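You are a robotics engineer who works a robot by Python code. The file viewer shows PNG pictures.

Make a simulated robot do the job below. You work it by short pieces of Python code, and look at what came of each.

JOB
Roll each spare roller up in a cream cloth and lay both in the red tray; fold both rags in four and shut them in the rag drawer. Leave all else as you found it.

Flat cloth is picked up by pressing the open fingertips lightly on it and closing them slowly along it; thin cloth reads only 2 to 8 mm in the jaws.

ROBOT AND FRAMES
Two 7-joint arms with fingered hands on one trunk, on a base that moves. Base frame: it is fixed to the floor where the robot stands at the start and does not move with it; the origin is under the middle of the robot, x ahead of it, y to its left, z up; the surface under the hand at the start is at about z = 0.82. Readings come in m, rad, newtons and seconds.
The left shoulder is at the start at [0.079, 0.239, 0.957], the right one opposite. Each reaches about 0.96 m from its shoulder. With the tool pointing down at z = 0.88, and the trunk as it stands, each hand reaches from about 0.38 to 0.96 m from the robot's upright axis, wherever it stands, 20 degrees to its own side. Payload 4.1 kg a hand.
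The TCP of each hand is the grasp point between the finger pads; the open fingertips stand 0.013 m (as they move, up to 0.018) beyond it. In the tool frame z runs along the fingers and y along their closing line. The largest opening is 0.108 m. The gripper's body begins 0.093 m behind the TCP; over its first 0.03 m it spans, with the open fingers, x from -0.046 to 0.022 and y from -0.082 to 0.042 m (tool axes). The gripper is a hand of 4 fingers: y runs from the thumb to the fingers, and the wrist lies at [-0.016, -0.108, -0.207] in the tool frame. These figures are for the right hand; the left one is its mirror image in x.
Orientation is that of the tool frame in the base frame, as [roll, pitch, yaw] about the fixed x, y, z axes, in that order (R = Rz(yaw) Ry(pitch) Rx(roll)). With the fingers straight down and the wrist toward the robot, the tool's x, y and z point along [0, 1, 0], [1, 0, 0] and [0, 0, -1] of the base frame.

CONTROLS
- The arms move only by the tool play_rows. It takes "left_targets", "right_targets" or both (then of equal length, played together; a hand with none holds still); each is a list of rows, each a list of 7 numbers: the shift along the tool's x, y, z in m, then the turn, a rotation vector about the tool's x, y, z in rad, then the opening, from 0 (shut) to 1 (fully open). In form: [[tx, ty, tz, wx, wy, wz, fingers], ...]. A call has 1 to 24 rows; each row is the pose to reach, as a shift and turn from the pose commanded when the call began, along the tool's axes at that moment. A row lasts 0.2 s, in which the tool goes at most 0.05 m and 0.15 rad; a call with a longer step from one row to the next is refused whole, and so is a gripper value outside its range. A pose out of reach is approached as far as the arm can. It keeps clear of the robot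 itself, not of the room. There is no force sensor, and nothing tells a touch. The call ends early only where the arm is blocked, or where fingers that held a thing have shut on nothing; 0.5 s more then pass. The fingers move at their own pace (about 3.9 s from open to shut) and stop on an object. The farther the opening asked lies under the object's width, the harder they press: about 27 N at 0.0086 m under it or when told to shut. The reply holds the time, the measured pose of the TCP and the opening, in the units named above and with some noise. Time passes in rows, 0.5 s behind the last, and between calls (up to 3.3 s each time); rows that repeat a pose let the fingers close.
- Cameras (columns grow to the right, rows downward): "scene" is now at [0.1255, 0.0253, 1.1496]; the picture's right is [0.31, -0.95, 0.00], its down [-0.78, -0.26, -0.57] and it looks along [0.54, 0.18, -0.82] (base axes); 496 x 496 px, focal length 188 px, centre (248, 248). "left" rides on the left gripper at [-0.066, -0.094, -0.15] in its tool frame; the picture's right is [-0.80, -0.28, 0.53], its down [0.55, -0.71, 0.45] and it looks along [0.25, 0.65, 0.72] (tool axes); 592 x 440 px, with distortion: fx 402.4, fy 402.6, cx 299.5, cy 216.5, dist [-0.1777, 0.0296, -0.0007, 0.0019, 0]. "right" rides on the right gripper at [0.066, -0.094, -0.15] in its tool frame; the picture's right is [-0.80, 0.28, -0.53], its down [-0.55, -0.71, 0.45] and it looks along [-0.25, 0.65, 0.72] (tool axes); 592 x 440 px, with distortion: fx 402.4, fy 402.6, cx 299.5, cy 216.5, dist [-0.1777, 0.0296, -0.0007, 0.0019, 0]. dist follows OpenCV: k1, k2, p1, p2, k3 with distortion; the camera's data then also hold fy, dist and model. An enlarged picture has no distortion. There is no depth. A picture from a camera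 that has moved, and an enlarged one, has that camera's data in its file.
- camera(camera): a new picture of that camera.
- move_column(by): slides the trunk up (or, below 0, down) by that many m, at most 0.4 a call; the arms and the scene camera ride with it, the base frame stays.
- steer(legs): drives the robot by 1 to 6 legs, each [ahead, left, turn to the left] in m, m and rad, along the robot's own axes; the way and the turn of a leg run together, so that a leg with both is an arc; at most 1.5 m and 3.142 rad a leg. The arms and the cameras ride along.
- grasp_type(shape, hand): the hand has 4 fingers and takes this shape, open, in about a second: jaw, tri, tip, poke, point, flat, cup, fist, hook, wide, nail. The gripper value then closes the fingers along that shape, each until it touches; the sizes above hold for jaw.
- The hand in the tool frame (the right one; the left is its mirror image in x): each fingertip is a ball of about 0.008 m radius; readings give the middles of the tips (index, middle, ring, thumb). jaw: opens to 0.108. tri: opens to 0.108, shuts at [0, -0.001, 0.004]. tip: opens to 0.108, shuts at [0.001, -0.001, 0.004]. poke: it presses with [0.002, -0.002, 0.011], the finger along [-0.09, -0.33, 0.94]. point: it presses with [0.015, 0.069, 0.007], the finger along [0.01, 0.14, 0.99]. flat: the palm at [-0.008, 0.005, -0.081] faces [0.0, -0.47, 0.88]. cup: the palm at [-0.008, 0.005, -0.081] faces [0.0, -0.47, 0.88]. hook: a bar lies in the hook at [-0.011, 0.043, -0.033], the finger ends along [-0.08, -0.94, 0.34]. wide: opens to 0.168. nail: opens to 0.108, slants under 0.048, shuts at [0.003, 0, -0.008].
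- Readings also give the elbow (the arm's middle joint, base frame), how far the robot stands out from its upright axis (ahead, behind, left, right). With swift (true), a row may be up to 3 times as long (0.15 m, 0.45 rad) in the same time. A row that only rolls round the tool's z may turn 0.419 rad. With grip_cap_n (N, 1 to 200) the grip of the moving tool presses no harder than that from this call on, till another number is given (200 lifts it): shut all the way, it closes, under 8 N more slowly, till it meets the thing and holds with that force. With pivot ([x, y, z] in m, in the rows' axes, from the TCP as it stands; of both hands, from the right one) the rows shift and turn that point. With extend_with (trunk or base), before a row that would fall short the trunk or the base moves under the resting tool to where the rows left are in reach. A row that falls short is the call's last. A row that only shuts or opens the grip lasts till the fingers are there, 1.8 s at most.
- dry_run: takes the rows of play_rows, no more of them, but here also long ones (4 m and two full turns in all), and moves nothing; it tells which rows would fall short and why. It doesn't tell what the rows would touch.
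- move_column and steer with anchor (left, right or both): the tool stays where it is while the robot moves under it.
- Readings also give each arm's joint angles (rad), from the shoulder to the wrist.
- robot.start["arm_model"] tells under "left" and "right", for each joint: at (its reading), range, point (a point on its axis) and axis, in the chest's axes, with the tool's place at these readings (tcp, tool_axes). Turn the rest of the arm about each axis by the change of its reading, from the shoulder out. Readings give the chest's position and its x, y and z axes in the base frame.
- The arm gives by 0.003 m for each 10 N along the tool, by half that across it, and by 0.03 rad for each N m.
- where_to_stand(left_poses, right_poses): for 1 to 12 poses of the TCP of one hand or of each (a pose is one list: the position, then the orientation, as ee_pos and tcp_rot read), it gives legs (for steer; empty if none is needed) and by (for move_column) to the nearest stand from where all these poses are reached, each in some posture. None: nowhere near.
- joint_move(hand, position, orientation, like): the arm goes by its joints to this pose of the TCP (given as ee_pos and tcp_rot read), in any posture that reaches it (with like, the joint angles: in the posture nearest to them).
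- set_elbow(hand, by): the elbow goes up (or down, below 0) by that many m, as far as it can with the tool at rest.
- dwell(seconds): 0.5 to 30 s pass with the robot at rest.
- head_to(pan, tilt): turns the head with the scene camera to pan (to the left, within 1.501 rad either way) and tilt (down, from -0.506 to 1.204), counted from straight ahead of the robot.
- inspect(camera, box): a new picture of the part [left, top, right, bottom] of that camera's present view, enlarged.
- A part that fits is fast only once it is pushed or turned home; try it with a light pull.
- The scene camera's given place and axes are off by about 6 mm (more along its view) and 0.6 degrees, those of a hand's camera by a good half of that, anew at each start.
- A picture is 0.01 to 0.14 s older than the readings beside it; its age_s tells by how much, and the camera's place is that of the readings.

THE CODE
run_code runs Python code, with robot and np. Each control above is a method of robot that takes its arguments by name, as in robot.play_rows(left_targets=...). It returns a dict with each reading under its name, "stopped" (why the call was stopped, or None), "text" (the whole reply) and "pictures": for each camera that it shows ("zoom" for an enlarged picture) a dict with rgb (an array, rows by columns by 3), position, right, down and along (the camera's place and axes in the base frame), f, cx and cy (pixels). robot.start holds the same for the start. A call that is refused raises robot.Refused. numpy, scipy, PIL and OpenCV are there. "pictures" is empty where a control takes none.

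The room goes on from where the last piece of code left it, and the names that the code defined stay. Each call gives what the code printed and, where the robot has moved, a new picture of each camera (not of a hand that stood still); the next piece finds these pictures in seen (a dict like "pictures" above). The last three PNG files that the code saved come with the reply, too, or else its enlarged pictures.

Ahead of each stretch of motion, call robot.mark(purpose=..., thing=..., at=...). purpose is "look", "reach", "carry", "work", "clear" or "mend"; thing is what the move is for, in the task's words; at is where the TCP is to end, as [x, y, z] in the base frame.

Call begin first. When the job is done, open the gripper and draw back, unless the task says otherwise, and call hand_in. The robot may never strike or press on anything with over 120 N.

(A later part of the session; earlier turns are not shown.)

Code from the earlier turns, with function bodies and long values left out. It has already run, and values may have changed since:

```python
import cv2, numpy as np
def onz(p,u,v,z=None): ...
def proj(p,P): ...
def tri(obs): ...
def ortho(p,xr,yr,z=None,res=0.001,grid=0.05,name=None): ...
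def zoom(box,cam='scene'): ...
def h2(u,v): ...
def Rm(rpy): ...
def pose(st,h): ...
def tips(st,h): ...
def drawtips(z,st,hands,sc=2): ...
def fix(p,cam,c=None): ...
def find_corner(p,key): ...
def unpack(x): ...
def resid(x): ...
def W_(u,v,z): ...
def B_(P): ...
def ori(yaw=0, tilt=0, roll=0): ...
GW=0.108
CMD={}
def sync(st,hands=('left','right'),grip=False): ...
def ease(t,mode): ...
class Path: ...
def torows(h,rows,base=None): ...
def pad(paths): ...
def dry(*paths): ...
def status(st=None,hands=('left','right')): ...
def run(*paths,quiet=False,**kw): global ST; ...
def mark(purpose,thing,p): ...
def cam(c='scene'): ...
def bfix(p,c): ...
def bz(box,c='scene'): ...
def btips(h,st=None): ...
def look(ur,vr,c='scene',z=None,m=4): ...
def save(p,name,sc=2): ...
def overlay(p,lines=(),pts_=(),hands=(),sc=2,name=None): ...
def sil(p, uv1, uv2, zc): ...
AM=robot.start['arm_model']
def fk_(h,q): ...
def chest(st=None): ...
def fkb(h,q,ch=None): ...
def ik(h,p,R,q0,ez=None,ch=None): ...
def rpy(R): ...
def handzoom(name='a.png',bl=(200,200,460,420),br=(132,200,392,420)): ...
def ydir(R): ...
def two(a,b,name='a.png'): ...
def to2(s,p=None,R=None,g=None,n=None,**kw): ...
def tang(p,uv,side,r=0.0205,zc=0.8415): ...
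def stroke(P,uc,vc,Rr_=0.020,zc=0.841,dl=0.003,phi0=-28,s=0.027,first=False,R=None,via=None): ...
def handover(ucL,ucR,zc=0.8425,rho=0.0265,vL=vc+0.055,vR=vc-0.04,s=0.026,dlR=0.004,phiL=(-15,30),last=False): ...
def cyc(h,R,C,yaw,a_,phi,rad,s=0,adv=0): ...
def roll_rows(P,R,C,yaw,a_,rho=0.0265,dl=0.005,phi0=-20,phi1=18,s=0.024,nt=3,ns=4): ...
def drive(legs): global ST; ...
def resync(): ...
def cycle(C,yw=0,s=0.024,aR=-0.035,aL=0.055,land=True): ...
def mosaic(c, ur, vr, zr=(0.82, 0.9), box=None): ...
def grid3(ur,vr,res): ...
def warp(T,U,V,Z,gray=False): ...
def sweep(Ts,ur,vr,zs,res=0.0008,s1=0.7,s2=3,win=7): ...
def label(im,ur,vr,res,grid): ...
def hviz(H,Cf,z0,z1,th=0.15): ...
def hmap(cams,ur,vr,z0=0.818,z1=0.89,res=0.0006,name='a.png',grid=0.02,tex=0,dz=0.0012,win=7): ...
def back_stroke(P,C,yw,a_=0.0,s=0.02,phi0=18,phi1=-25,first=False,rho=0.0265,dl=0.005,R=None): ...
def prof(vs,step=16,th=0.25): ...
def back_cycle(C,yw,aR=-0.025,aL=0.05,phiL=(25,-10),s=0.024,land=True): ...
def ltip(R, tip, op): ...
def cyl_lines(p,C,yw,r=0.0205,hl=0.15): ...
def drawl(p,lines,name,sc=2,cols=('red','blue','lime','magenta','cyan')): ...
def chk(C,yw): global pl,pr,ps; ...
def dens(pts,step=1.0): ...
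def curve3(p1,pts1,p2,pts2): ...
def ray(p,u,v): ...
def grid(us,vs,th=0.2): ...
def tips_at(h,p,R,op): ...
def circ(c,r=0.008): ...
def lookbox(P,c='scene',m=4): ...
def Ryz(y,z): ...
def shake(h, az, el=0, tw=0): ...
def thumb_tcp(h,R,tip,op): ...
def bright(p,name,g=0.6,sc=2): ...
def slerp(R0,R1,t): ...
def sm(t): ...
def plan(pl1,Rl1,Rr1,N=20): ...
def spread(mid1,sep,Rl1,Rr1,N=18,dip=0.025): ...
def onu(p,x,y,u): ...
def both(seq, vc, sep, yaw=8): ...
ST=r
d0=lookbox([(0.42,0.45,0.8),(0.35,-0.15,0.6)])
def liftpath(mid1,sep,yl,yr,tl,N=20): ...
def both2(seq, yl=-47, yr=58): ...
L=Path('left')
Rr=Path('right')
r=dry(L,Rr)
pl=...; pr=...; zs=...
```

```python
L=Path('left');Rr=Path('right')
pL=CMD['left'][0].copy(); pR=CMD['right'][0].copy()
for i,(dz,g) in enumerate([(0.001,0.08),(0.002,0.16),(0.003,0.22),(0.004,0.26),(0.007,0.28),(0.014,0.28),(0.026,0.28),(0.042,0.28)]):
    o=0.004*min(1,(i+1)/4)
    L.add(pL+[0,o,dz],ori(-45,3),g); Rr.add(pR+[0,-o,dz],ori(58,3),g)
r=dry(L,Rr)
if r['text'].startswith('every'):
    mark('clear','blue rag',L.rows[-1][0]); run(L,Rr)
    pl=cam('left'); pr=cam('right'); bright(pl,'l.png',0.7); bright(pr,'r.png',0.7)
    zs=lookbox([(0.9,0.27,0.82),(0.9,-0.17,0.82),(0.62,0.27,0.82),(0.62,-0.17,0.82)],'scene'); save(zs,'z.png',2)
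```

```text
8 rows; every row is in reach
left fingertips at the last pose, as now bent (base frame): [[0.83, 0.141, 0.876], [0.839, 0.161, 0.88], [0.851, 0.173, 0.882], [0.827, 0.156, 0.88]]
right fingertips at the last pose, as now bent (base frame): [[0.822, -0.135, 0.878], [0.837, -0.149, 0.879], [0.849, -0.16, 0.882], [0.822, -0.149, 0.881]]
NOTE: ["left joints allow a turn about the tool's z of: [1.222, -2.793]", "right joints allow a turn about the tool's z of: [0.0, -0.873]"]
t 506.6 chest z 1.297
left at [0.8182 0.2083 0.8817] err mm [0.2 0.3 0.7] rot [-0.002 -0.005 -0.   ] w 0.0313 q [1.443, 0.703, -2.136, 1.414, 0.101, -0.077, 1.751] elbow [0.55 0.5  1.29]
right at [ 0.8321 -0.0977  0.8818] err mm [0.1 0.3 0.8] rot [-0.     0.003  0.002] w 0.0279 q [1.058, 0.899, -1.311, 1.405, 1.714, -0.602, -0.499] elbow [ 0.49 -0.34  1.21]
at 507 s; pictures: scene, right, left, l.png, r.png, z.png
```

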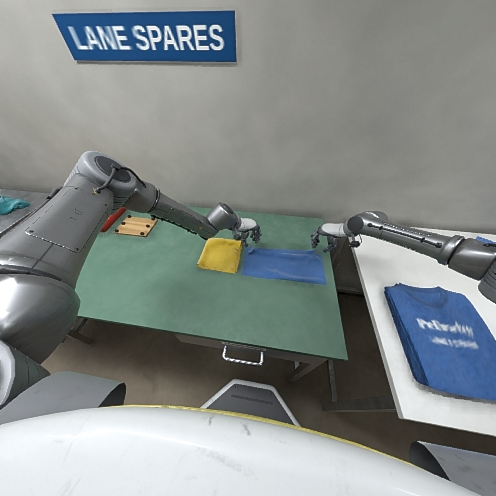

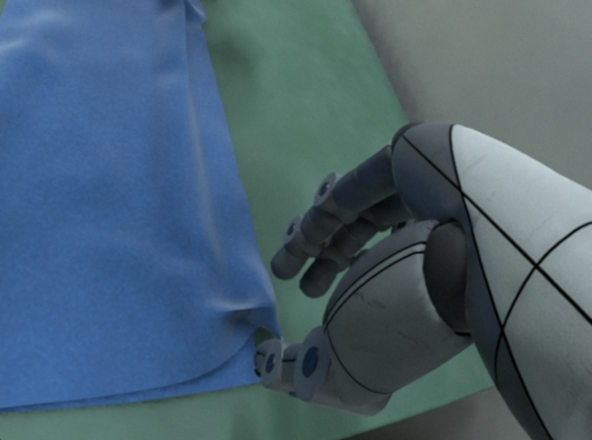

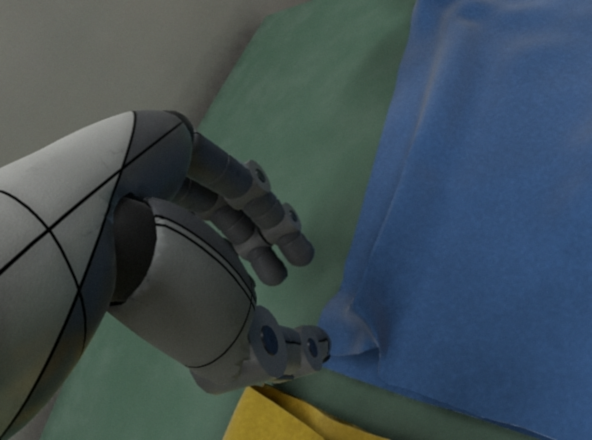

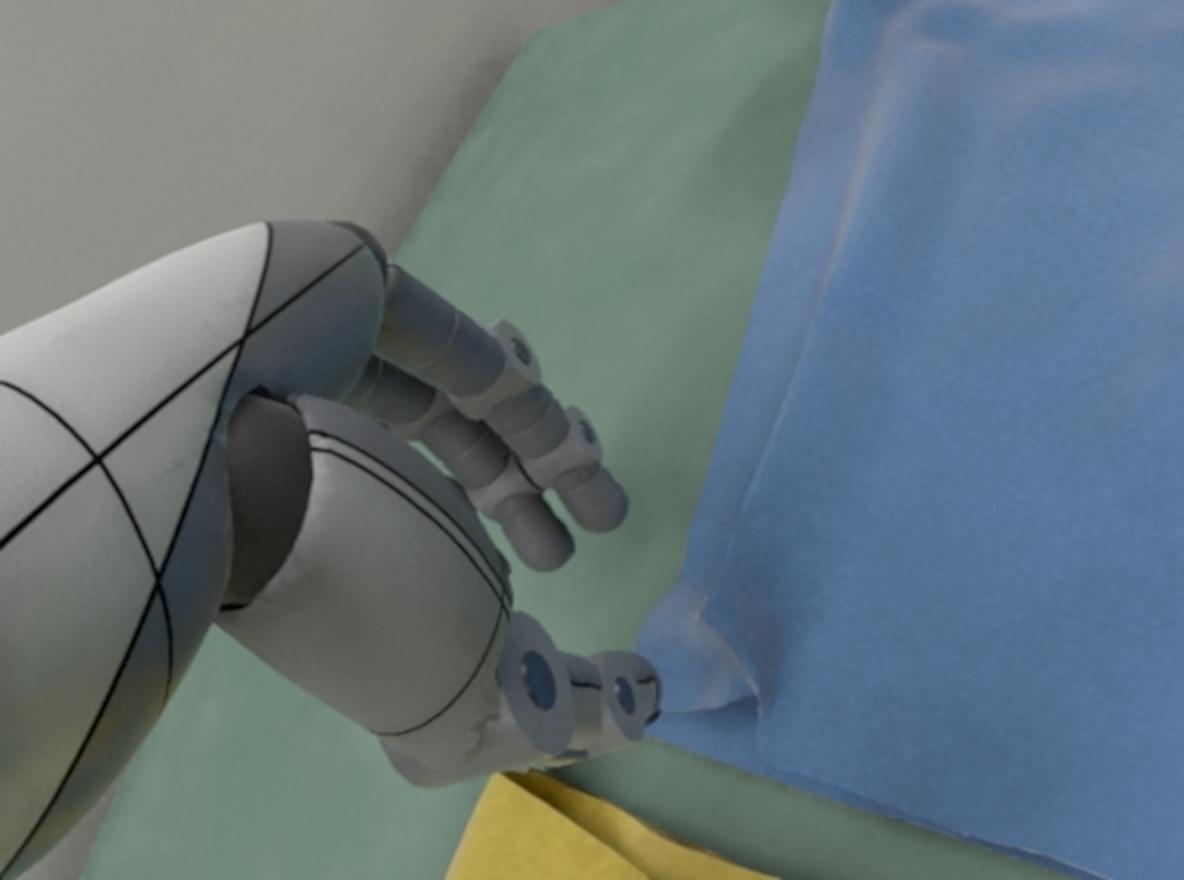

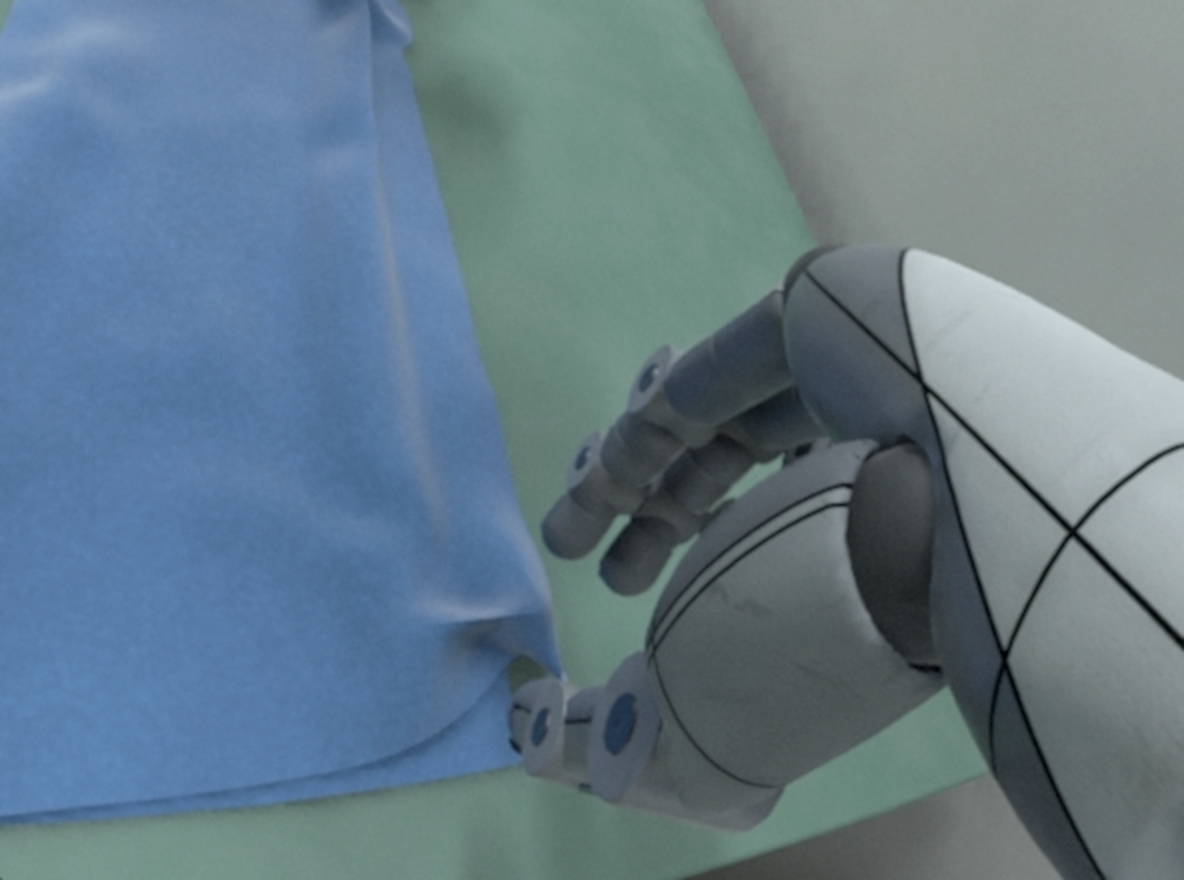

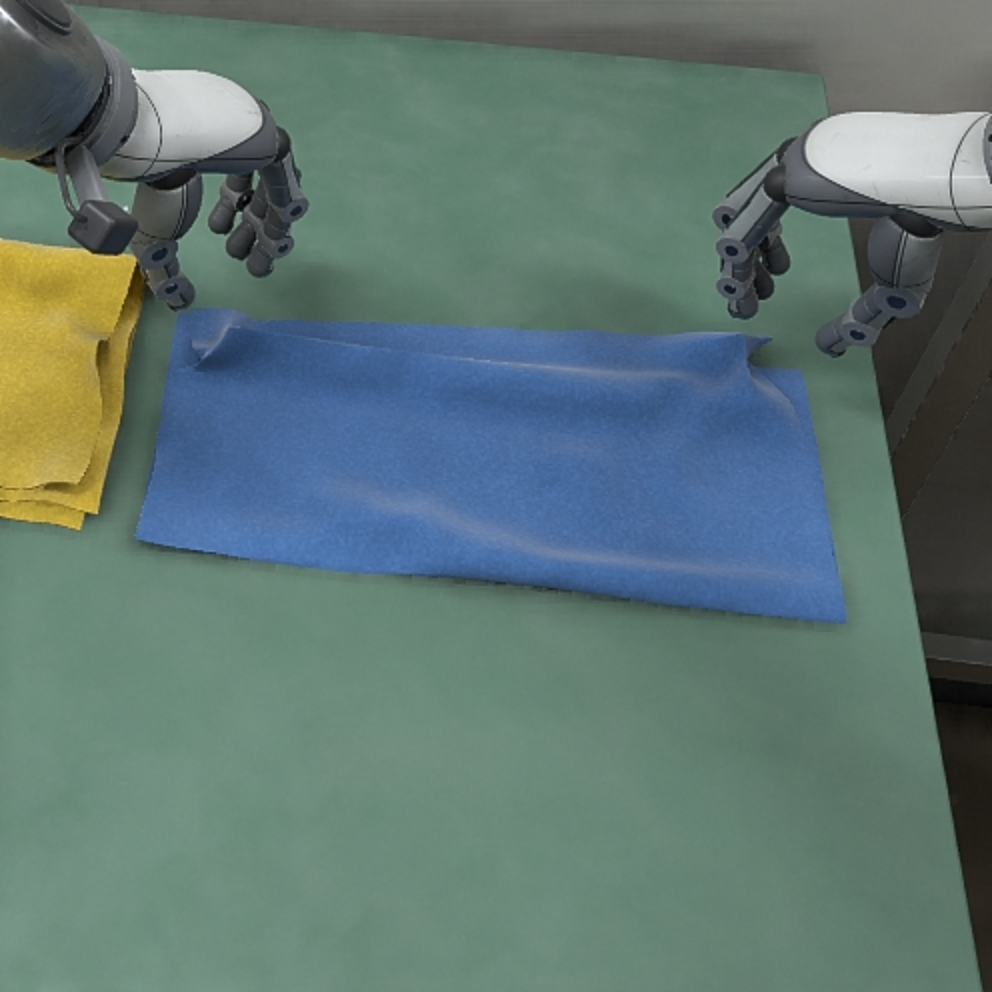

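```python
za=lookbox([(0.87,0.25,0.83),(0.87,0.12,0.83),(0.77,0.25,0.83),(0.77,0.12,0.83)],'scene'); zb=lookbox([(0.88,-0.02,0.83),(0.88,-0.15,0.83),(0.78,-0.02,0.83),(0.78,-0.15,0.83)],'scene'); two(za,zb,'z.png')
zl=lookbox([(0.86,0.25,0.83),(0.86,0.10,0.83),(0.78,0.25,0.83),(0.78,0.10,0.83)],'left'); bright(zl,'l.png',0.7)
dz_=lookbox([(0.41,0.45,0.82),(0.41,-0.15,0.82),(0.41,0.45,0.62),(0.41,-0.15,0.62)],'scene'); bright(dz_,'d.png',0.6)
```

```text
at 507 s; pictures: z.png, l.png, d.png
```

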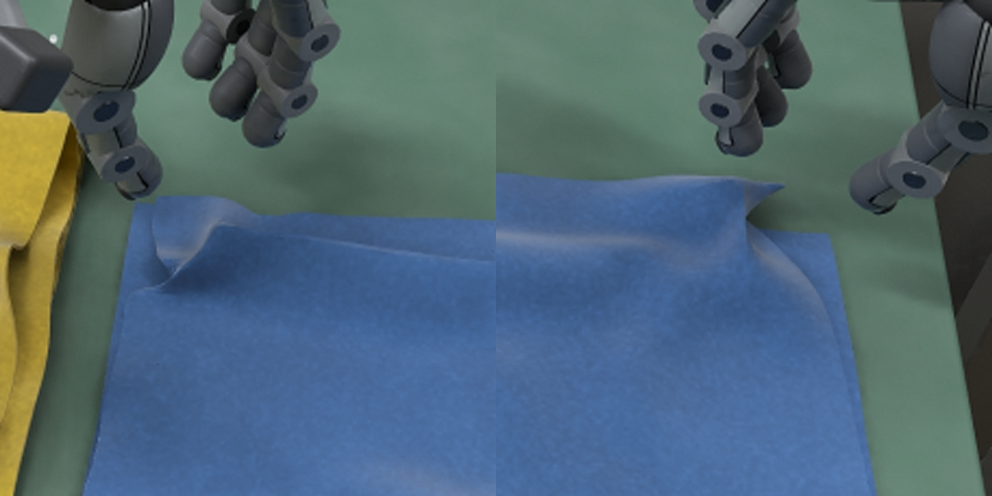

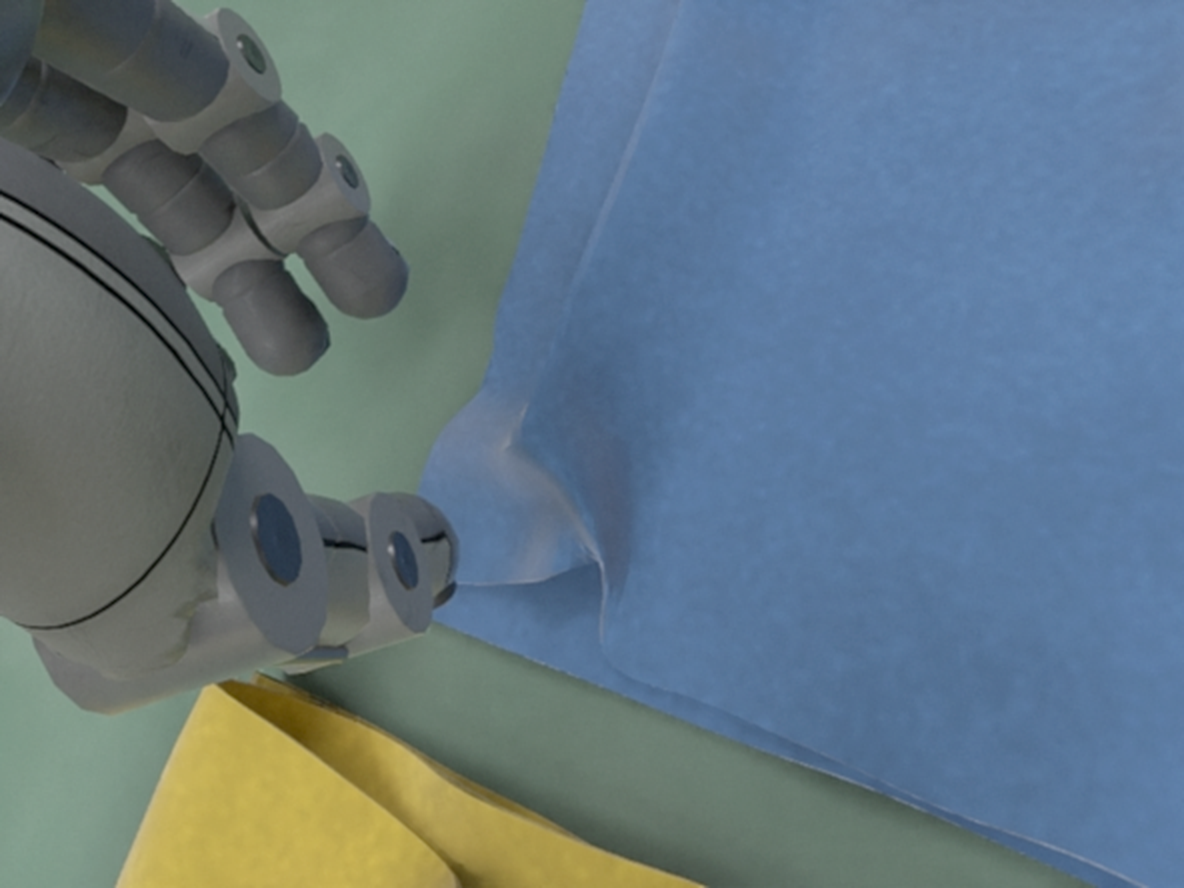

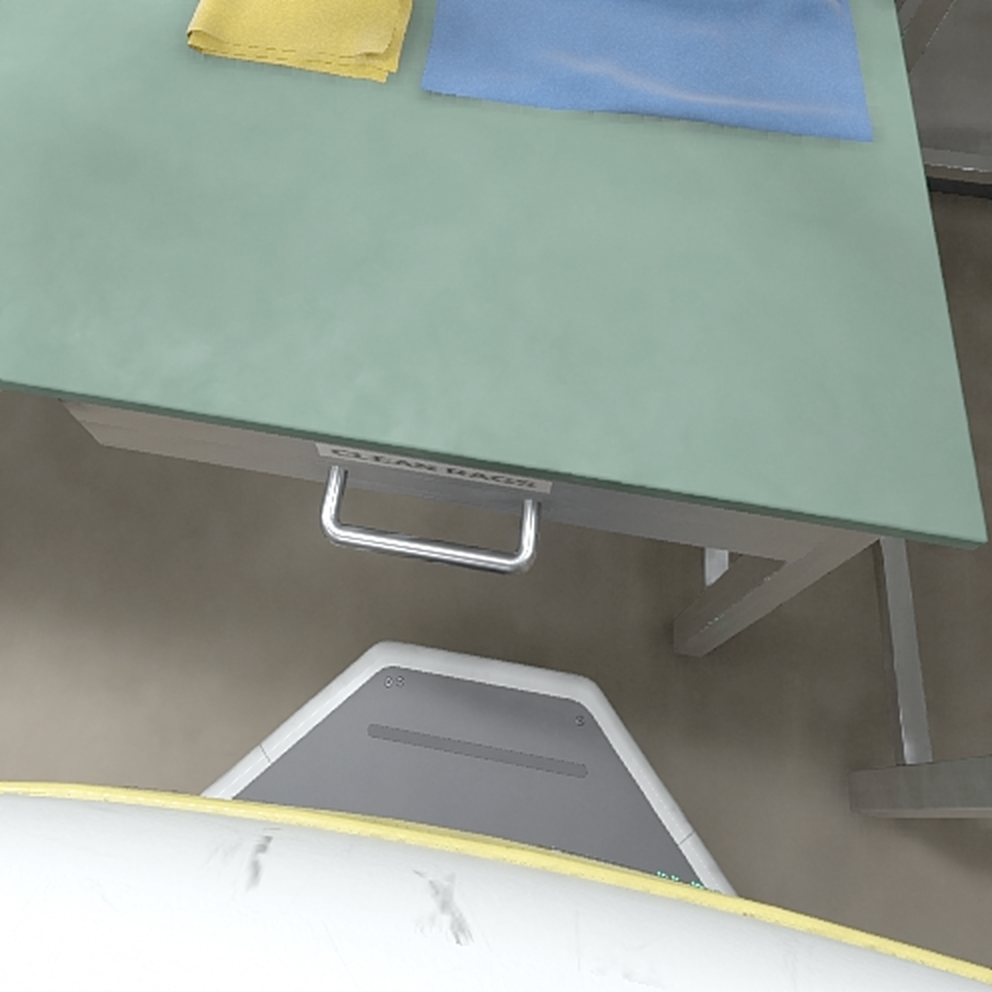

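```python
d2=dz_
bright(d0,'d0.png',0.6)
hz=lookbox([(0.41,0.27,0.78),(0.41,0.05,0.78),(0.35,0.27,0.68),(0.35,0.05,0.68)],'scene'); bright(hz,'hz.png',0.6)
print(B_(d0['position']),B_(d2['position']))
print('bar L',tri([(d0,*h2(357,487)),(d2,*h2(331,531))]))
print('bar R',tri([(d0,*h2(587,520)),(d2,*h2(526,563))]))
print('mount L',tri([(d0,*h2(358,405)),(d2,*h2(338,466))]))
print('mount R',tri([(d0,*h2(588,443)),(d2,*h2(530,500))]))
print('front LL',tri([(d0,*h2(72,378)),(d2,*h2(102,443))]))
```

```text
[0.2274 0.2842 1.5036] [0.2361 0.1484 1.5046]
bar L (array([0.3795, 0.2447, 0.7104]), [0.0016884940324779015, 0.0016884940324778592])
bar R (array([0.3814, 0.1076, 0.713 ]), [0.0007146510333620639, 0.0007146510333620518])
mount L (array([0.4216, 0.2488, 0.7141]), [0.00013017633546477537, 0.00013017633546478626])
mount R (array([0.4174, 0.1094, 0.7304]), [0.00029193252350109085, 0.0002919325235011291])
front LL (array([0.4202, 0.441 , 0.6677]), [0.00031331894137659705, 0.00031331894137667435])
at 507 s; pictures: d0.png, hz.png
```

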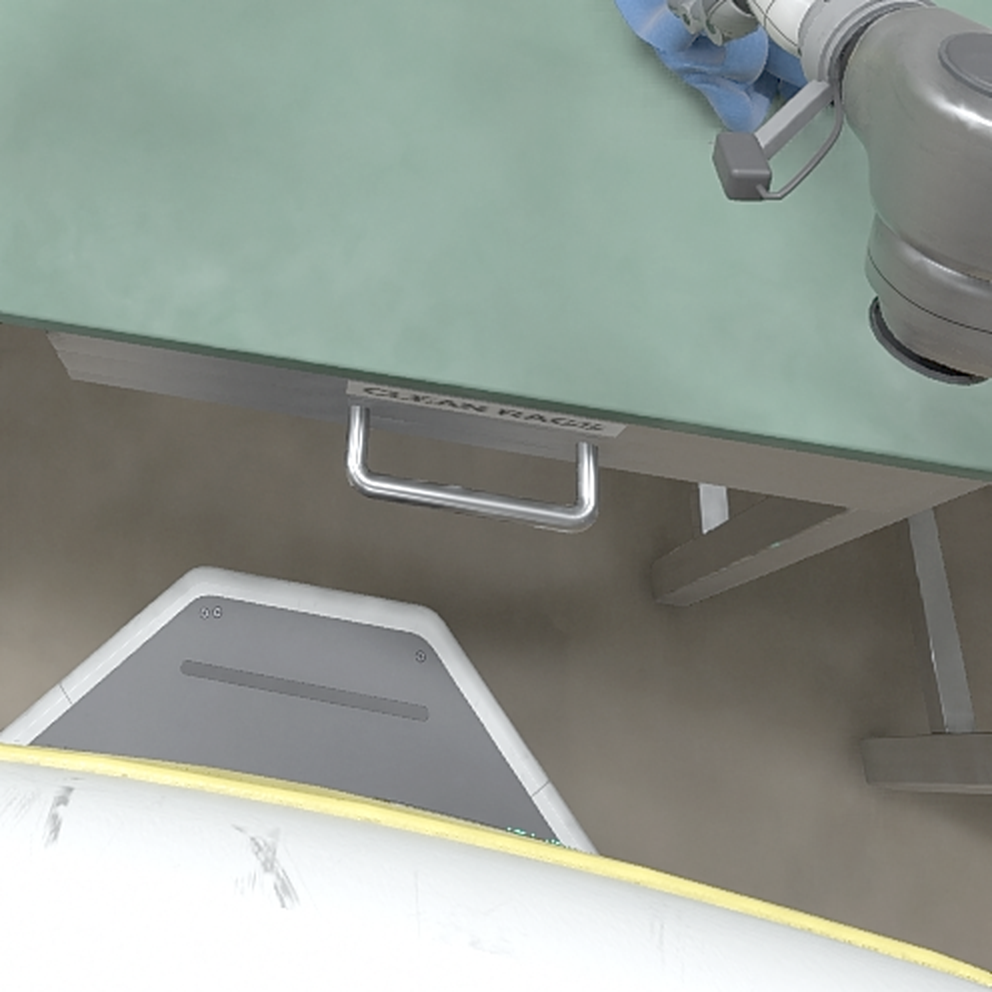

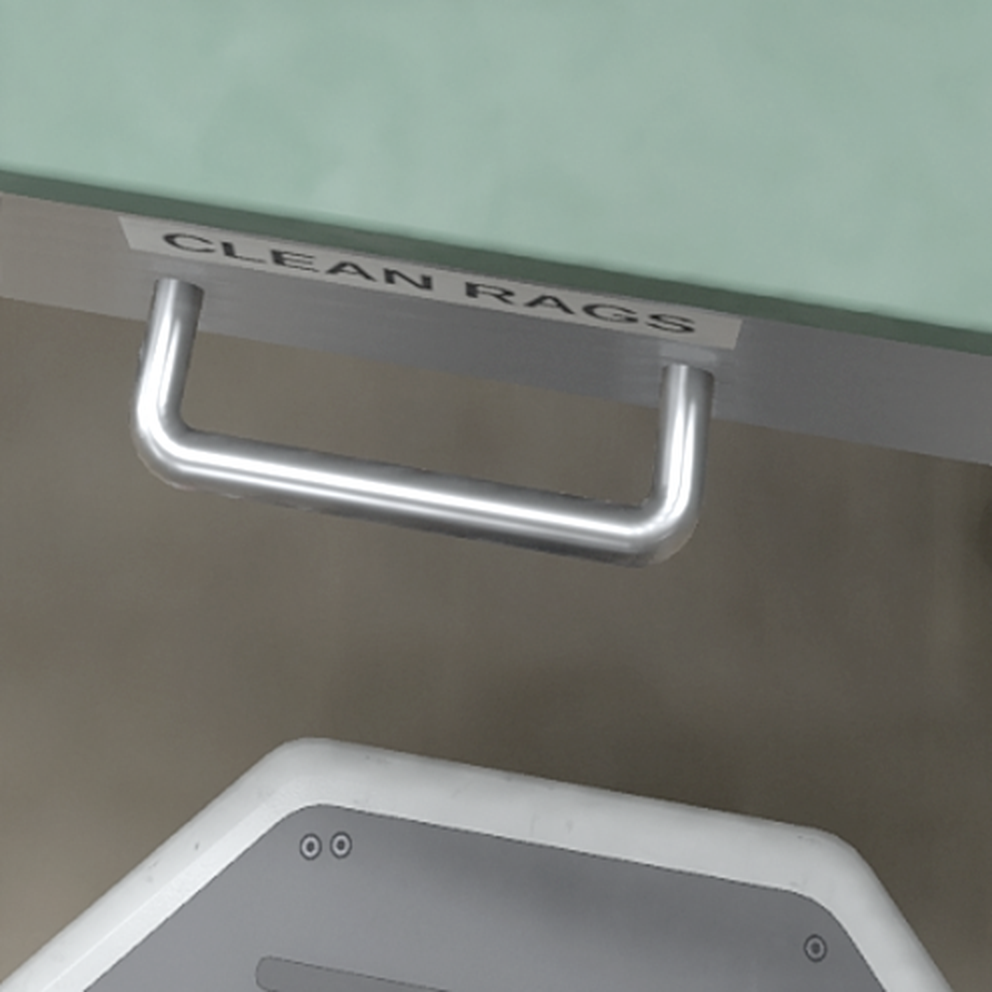

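```python
print({k:robot.start[k] for k in robot.start if k in ('chest position','stands out','trunk travel left (down, up)')})
print(AM['right']['point'][:4], AM['right']['range'])
zs=lookbox([(0.9,0.27,0.82),(0.9,-0.17,0.82),(0.62,0.27,0.82),(0.62,-0.17,0.82)],'scene')
ortho(zs,(0.62,0.9),(-0.2,0.3),z=0.825,res=0.0005,name='o.png')
pr=cam('right'); pl=cam('left')
print('right edge lower',[onz(pr,*h2(*q),0.823) for q in [(10,826),(250,803),(500,770)]],'upper',[onz(pr,*h2(*q),0.826) for q in [(100,810),(250,785),(400,752)]])
print('left edge',[onz(pl,*h2(*q),0.823) for q in [(660,742),(900,820),(1080,875)]])
ch0=chest(); q0=np.array(ST['right_joint angles'])
for dv,dzc in [(0,0),(0,-0.12),(0.05,-0.12),(0.05,0),(0.1,0)]:
    ch=(ch0[0]+[0,dv,dzc],ch0[1]); q=q0.copy(); print('dv',dv,'dz',dzc)
    for p,R in [((0.76,-0.105,0.83),ori(90,2)),((0.76,-0.05,0.94),ori(90,-5)),((0.76,0.05,0.98),ori(90,-15)),((0.76,0.15,0.92),ori(90,-28)),((0.76,0.19,0.85),ori(90,-36)),((0.76,0.19,0.85),ori(90,-50))]:
        q,e1,e2,el,mg=ik('right',np.array(p),R,q,ch=ch); print('  ',q.round(2),round(e1,4),round(e2,3),el.round(2),round(mg,2))
```

```text
{'trunk travel left (down, up)': [-0.462, 0.478], 'stands out': [0.64, 0.29, 0.68, 0.45], 'chest position': [0.0035, 0.0014, 0.9554]}
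[[0.0665, -0.167, 0.0003], [0.088, -0.2335, 0.0234], [0.1858, -0.2868, 0.0518], [0.4257, -0.3837, 0.1284]] [[-1.15192, 2.96706], [-0.40143, 2.56563], [-2.56563, 2.56563], [0.03491, 2.51327], [-2.86234, 2.86234], [-2.00713, 2.00713], [-3.00197, 3.00197]]
right edge lower [array([ 0.7158, -0.1266,  0.823 ]), array([ 0.7695, -0.1243,  0.823 ]), array([ 0.8376, -0.1229,  0.823 ])] upper [array([ 0.7352, -0.1241,  0.826 ]), array([ 0.7692, -0.1204,  0.826 ]), array([ 0.808 , -0.1155,  0.826 ])]
left edge [array([0.8227, 0.234 , 0.823 ]), array([0.7529, 0.2307, 0.823 ]), array([0.7114, 0.2297, 0.823 ])]
dv 0 dz 0
   [ 0.94  0.83 -1.16  1.28  1.95 -0.97 -1.25] 0.0 0.0 [ 0.48 -0.33  1.17] 0.91
   [ 1.13  0.89 -1.23  1.57  1.8  -1.   -0.83] 0.0 0.0 [ 0.5  -0.33  1.24] 0.94
   [ 1.31  0.71 -1.32  1.59  1.64 -1.1  -0.49] 0.0 0.0 [ 0.55 -0.26  1.27] 0.91
   [ 1.38  0.33 -1.47  1.28  1.52 -1.18 -0.37] 0.0 0.0 [ 0.58 -0.11  1.24] 0.74
   [ 1.35  0.03 -1.55  0.85  1.5  -1.2  -0.47] 0.0 0.0 [ 0.55 -0.01  1.2 ] 0.43
   [ 1.38 -0.26 -1.7   0.37  1.57 -1.32 -0.63] 0.0047 0.027 [0.5  0.09 1.18] 0.14
dv 0 dz -0.12
   [ 1.07  0.99 -1.15  1.51  2.   -1.03 -1.06] 0.0 0.0 [ 0.48 -0.37  1.12] 0.86
   [ 1.29  0.99 -1.18  1.66  1.92 -1.12 -0.74] 0.0 0.0 [ 0.5  -0.35  1.19] 0.86
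   [ 1.49  0.78 -1.28  1.63  1.8  -1.21 -0.46] 0.0 0.0 [ 0.55 -0.26  1.22] 0.8
   [ 1.56  0.43 -1.43  1.39  1.68 -1.28 -0.33] 0.0 0.0 [ 0.58 -0.13  1.2 ] 0.73
   [ 1.53  0.19 -1.52  1.13  1.62 -1.3  -0.35] 0.0 0.0 [ 0.58 -0.04  1.16] 0.59
   [ 1.57 -0.01 -1.6   0.84  1.61 -1.48 -0.42] 0.0 0.0 [0.55 0.03 1.15] 0.39
dv 0.05 dz -0.12
   [ 1.04  1.04 -1.11  1.45  2.05 -1.1  -1.17] 0.0 0.0 [ 0.46 -0.33  1.12] 0.81
   [ 1.25  1.06 -1.14  1.63  1.96 -1.17 -0.84] 0.0 0.0 [ 0.48 -0.32  1.18] 0.84
   [ 1.44  0.88 -1.24  1.66  1.82 -1.24 -0.53] 0.0 0.0 [ 0.53 -0.25  1.22] 0.76
   [ 1.51  0.55 -1.4   1.49  1.65 -1.29 -0.35] 0.0 0.0 [ 0.58 -0.13  1.2 ] 0.71
   [ 1.49  0.33 -1.5   1.28  1.57 -1.31 -0.33] 0.0 0.0 [ 0.58 -0.05  1.16] 0.7
   [ 1.54  0.16 -1.59  1.09  1.57 -1.48 -0.35] 0.0 0.0 [0.57 0.02 1.16] 0.53
dv 0.05 dz 0
   [ 0.91  0.87 -1.11  1.21  1.99 -1.05 -1.35] 0.0 0.0 [ 0.47 -0.29  1.17] 0.87
   [ 1.09  0.96 -1.18  1.55  1.84 -1.05 -0.93] 0.0 0.0 [ 0.49 -0.31  1.24] 0.96
   [ 1.26  0.8  -1.28  1.62  1.65 -1.13 -0.56] 0.0 0.0 [ 0.53 -0.24  1.26] 0.88
   [ 1.33  0.45 -1.44  1.39  1.49 -1.19 -0.39] 0.0 0.0 [ 0.57 -0.11  1.24] 0.81
   [ 1.31  0.19 -1.53  1.06  1.44 -1.21 -0.42] 0.0 0.0 [ 0.56 -0.02  1.2 ] 0.59
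   [ 1.34 -0.02 -1.62  0.76  1.43 -1.37 -0.48] 0.0 0.0 [0.54 0.06 1.19] 0.38
dv 0.1 dz 0
   [ 0.89  0.89 -1.06  1.11  2.03 -1.13 -1.47] 0.0 0.0 [ 0.46 -0.25  1.17] 0.83
   [ 1.04  1.01 -1.12  1.5   1.88 -1.11 -1.04] 0.0 0.0 [ 0.47 -0.27  1.24] 0.9
   [ 1.21  0.88 -1.23  1.63  1.67 -1.16 -0.65] 0.0 0.0 [ 0.52 -0.22  1.26] 0.85
   [ 1.28  0.56 -1.4   1.47  1.46 -1.22 -0.42] 0.0 0.0 [ 0.56 -0.11  1.23] 0.79
   [ 1.26  0.32 -1.5   1.2   1.38 -1.23 -0.41] 0.0 0.0 [ 0.56 -0.02  1.19] 0.72
   [ 1.31  0.15 -1.6   1.    1.37 -1.38 -0.41] 0.0 0.0 [0.56 0.04 1.19] 0.55
at 507 s; pictures: o.png
```

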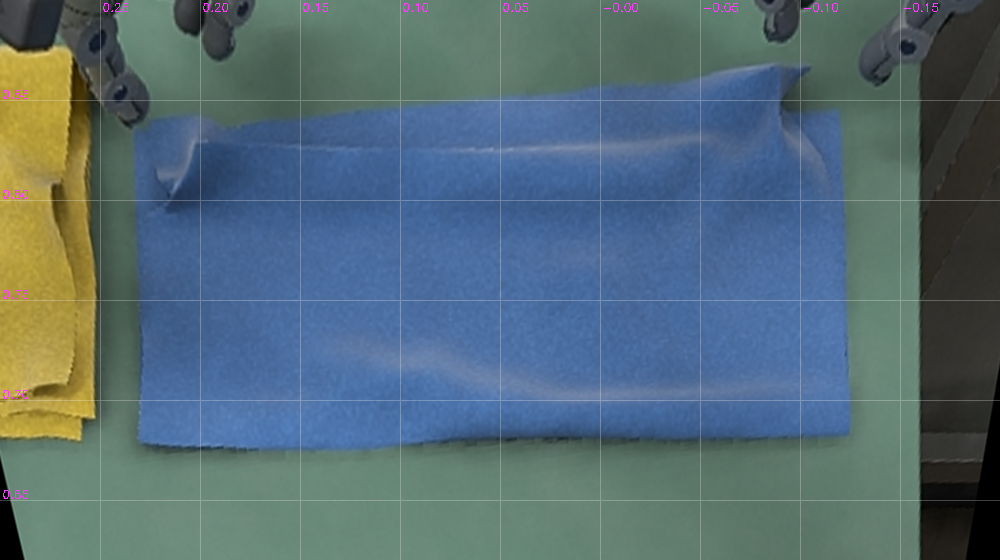

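```python
g40=0.040/GW
pS=thumb_tcp('right',ori(91,2),(0.760,-0.1335,0.829),0.040); pS[2]=0.829; print(pS)
Rr=Path('right').to(pS+[0,0,0.016],ori(91,4),g40,8,via=[np.array([0.79,-0.105,0.878])])
L=Path('left').to(np.array([0.74,0.43,0.97]),ori(-70,5),0.5,9,via=[np.array([0.80,0.27,0.94])])
r=dry(L,Rr)
if r['text'].startswith('every'):
    mark('reach','blue rag',pS); run(L,Rr)
    pr=cam('right'); bright(pr,'r.png',0.7); print(btips('right'))
    zs=lookbox([(0.86,0.0,0.82),(0.86,-0.17,0.82),(0.66,0.0,0.82),(0.66,-0.17,0.82)],'scene'); save(zs,'z.png',2)
```

```text
[ 0.7574 -0.1057  0.829 ]
9 rows; every row is in reach
left fingertips at the last pose, as now bent (base frame): [[0.763, 0.359, 0.969], [0.78, 0.365, 0.969], [0.797, 0.368, 0.973], [0.759, 0.407, 0.965]]
right fingertips at the last pose, as now bent (base frame): [[0.742, -0.128, 0.843], [0.761, -0.129, 0.843], [0.779, -0.13, 0.847], [0.75, -0.175, 0.841]]
NOTE: ["left joints allow a turn about the tool's z of: [6.283, -3.142]", "right joints allow a turn about the tool's z of: [0.524, -2.094]"]
t 509.5 chest z 1.2984
left at [0.7403 0.4294 0.9711] err mm [ 0.3 -0.6  1.1] rot [-0.002 -0.003 -0.002] w 0.0527 q [1.408, 1.237, -2.058, 1.492, -0.136, 0.581, 1.361] elbow [0.44 0.66 1.35]
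right at [ 0.7571 -0.1056  0.8457] err mm [-0.2  0.   0.7] rot [-0.    -0.002 -0.004] w 0.0384 q [0.93, 0.862, -1.121, 1.321, 1.983, -0.993, -1.265] elbow [ 0.47 -0.34  1.18]
[[ 0.7482 -0.0788  0.8432]
 [ 0.7652 -0.0786  0.8441]
 [ 0.7846 -0.0772  0.8478]
 [ 0.7594 -0.1335  0.8404]]
at 510 s; pictures: scene, right, left, r.png, z.png
```

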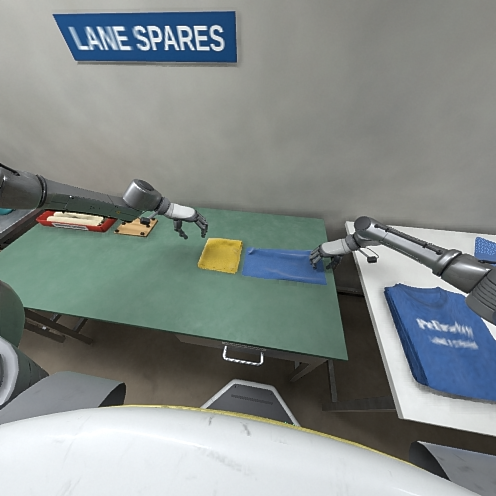

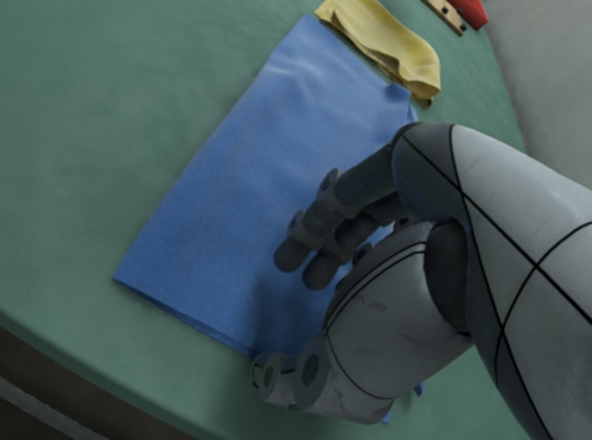

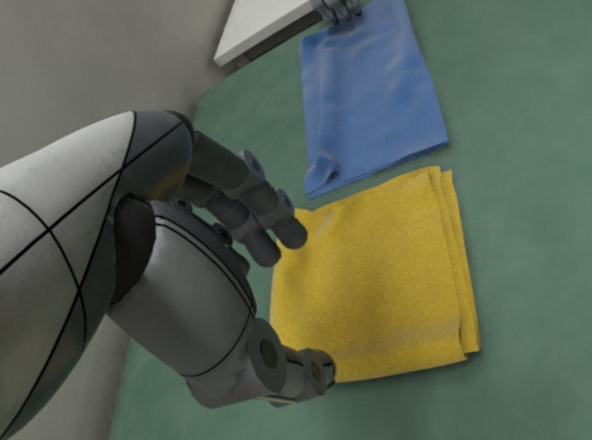

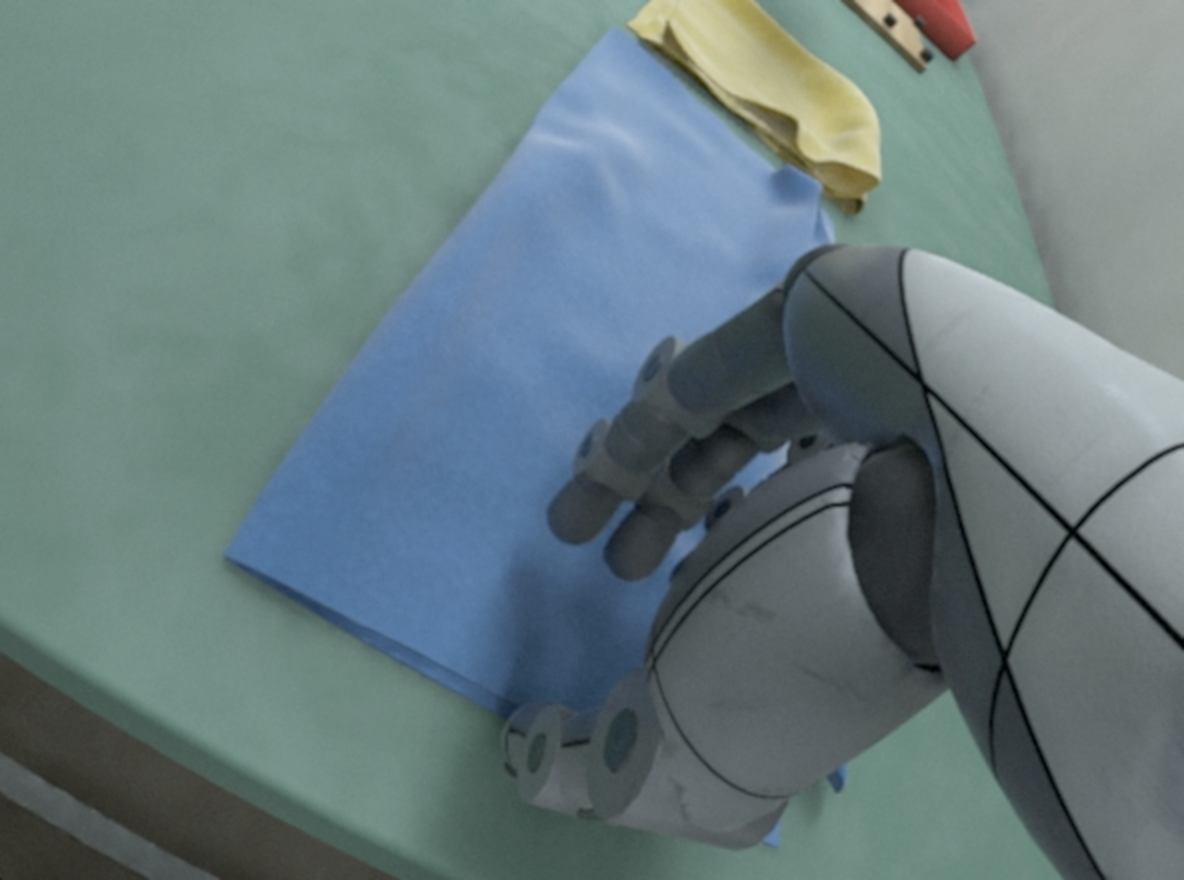

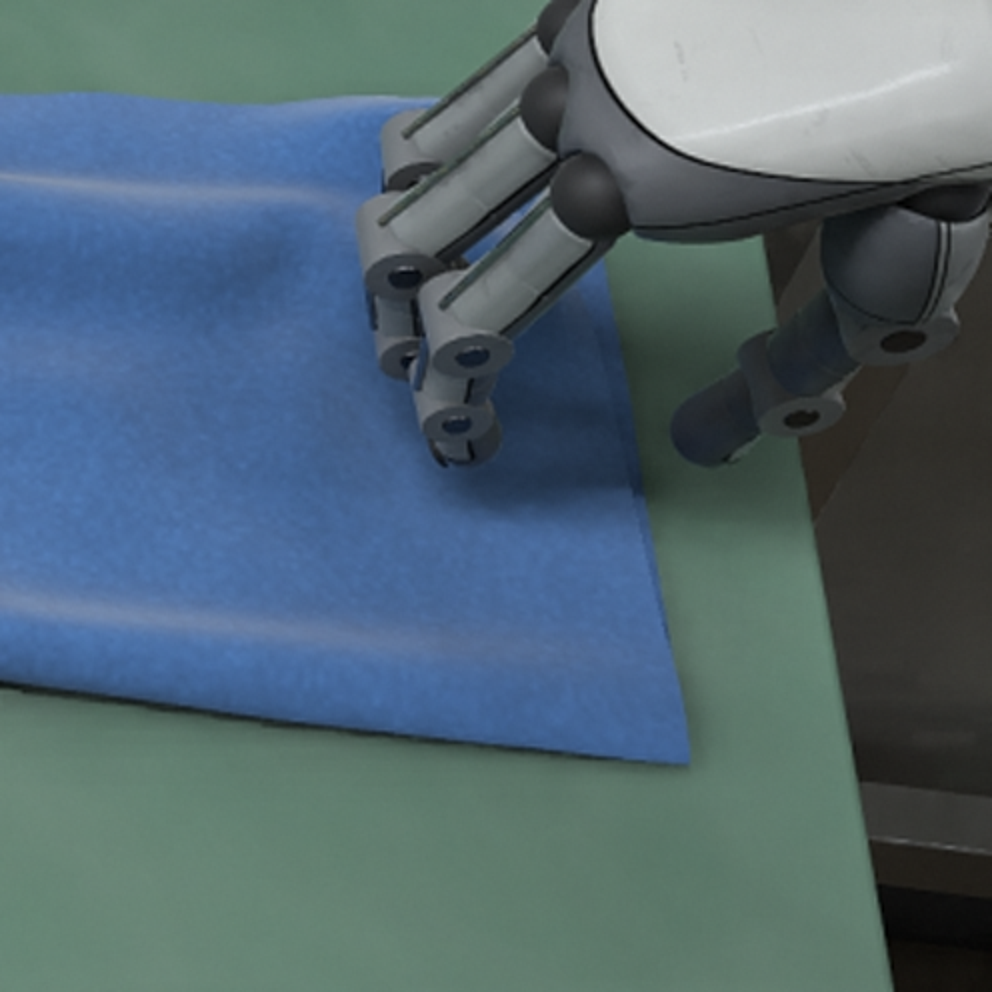

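```python
print('edge',onz(pr,*h2(480,705),0.823),onz(pr,*h2(400,662),0.823))
Rr=Path('right').to(pS,ori(91,2),g40,4,e='out')
Rr.to(pS+[0,0.015,0.0005],ori(91,2),0.0,12,e='lin').hold(3)
mark('reach','blue rag',pS); run(Rr,grip_cap_n=18)
pr=cam('right'); bright(pr,'r.png',0.7); print(btips('right'))
zs=lookbox([(0.86,0.0,0.82),(0.86,-0.17,0.82),(0.66,0.0,0.82),(0.66,-0.17,0.82)],'scene'); save(zs,'z.png',2)
```

```text
edge [ 0.7507 -0.1264  0.823 ] [ 0.7293 -0.127   0.823 ]
NOTE: ["right joints allow a turn about the tool's z of: [0.524, -2.094]"]
t 513.8 chest z 1.2975
right at [ 0.7578 -0.091   0.8329] err mm [ 0.4 -0.3  3.4] rot [-0.001 -0.002 -0.004] w 0.0082 q [0.951, 0.833, -1.173, 1.321, 1.943, -0.955, -1.22] elbow [ 0.48 -0.33  1.18]
[[ 0.7481 -0.0815  0.8306]
 [ 0.7679 -0.0823  0.83  ]
 [ 0.7856 -0.0835  0.8336]
 [ 0.7561 -0.0937  0.8329]]
at 514 s; pictures: scene, right, r.png, z.png
```

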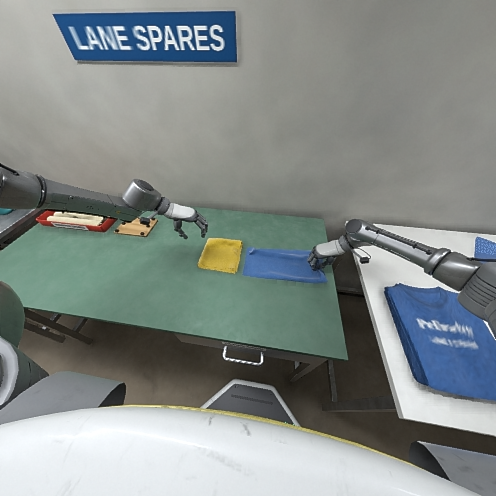

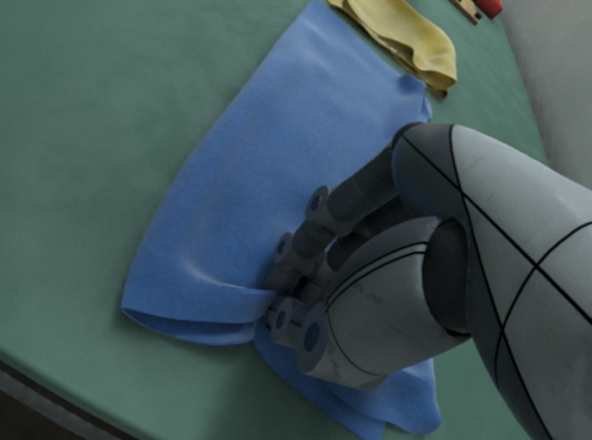

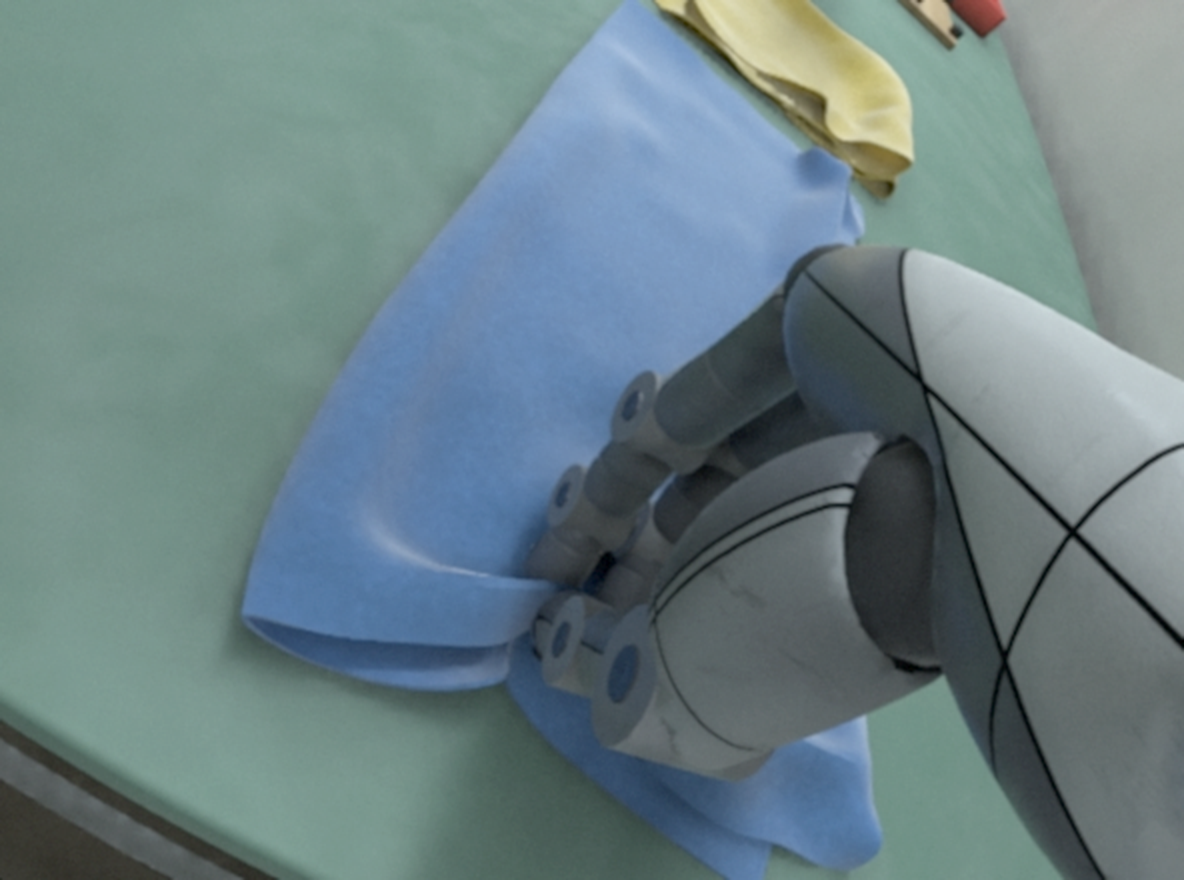

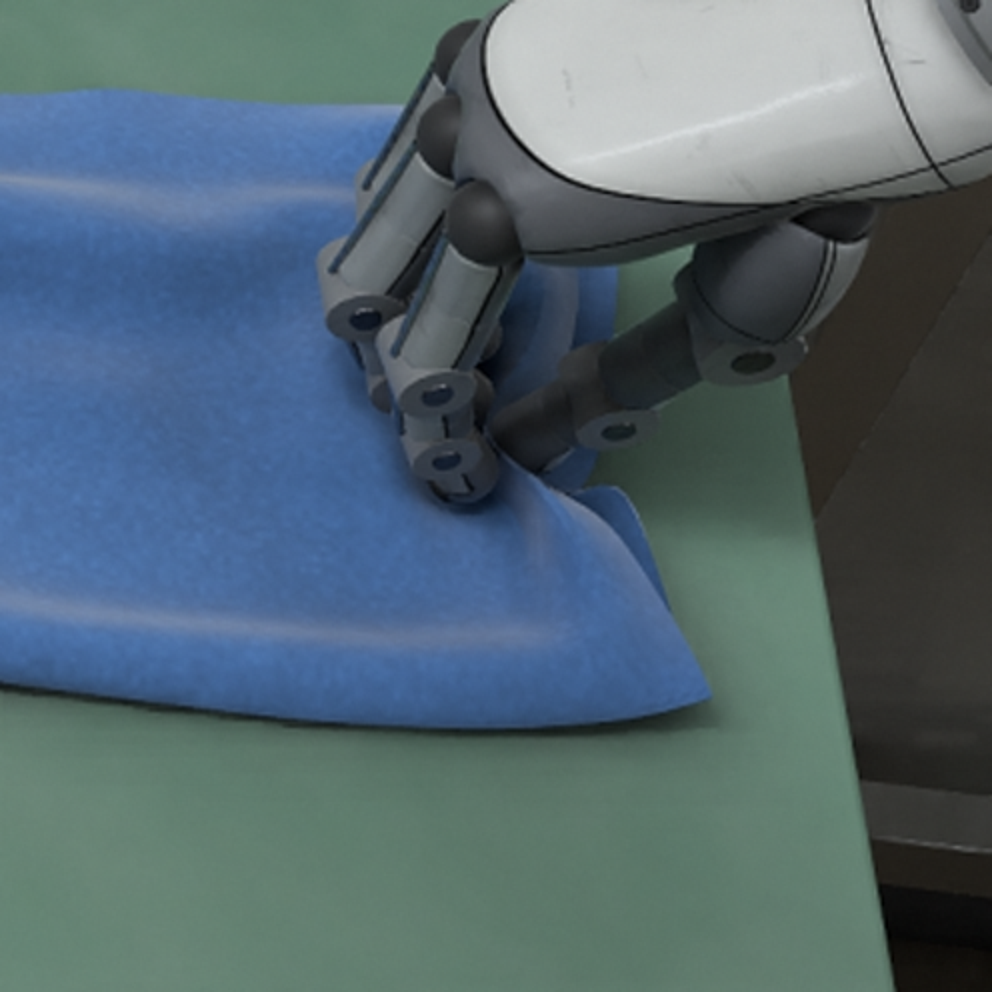

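```python
Rr=Path('right')
for v,z,tl in [(-0.0905,0.836,2),(-0.088,0.850,1),(-0.082,0.870,-1),(-0.072,0.893,-3),(-0.060,0.912,-5)]:
    Rr.add(np.array([0.7574,v,z]),ori(91,tl),0.0)
mark('work','blue rag',(0.757,0.2,0.85)); run(Rr)
pr=cam('right'); bright(pr,'r.png',0.7); print(btips('right'))
zs=lookbox([(0.86,0.05,0.82),(0.86,-0.17,0.82),(0.66,0.05,0.82),(0.66,-0.17,0.82),(0.76,-0.06,0.95)],'scene'); save(zs,'z.png',2)
```

```text
NOTE: ["right joints allow a turn about the tool's z of: [3.316, -2.443]"]
t 515.4 chest z 1.2961
right at [ 0.7575 -0.06    0.9128] err mm [ 0.1 -0.   0.8] rot [-0.     0.003  0.001] w 0.0034 q [1.117, 0.897, -1.269, 1.546, 1.827, -0.97, -0.899] elbow [ 0.5  -0.33  1.23]
[[ 0.75   -0.0508  0.9074]
 [ 0.7678 -0.0524  0.9081]
 [ 0.7847 -0.0553  0.9132]
 [ 0.7553 -0.0646  0.9124]]
at 516 s; pictures: scene, right, r.png, z.png
```

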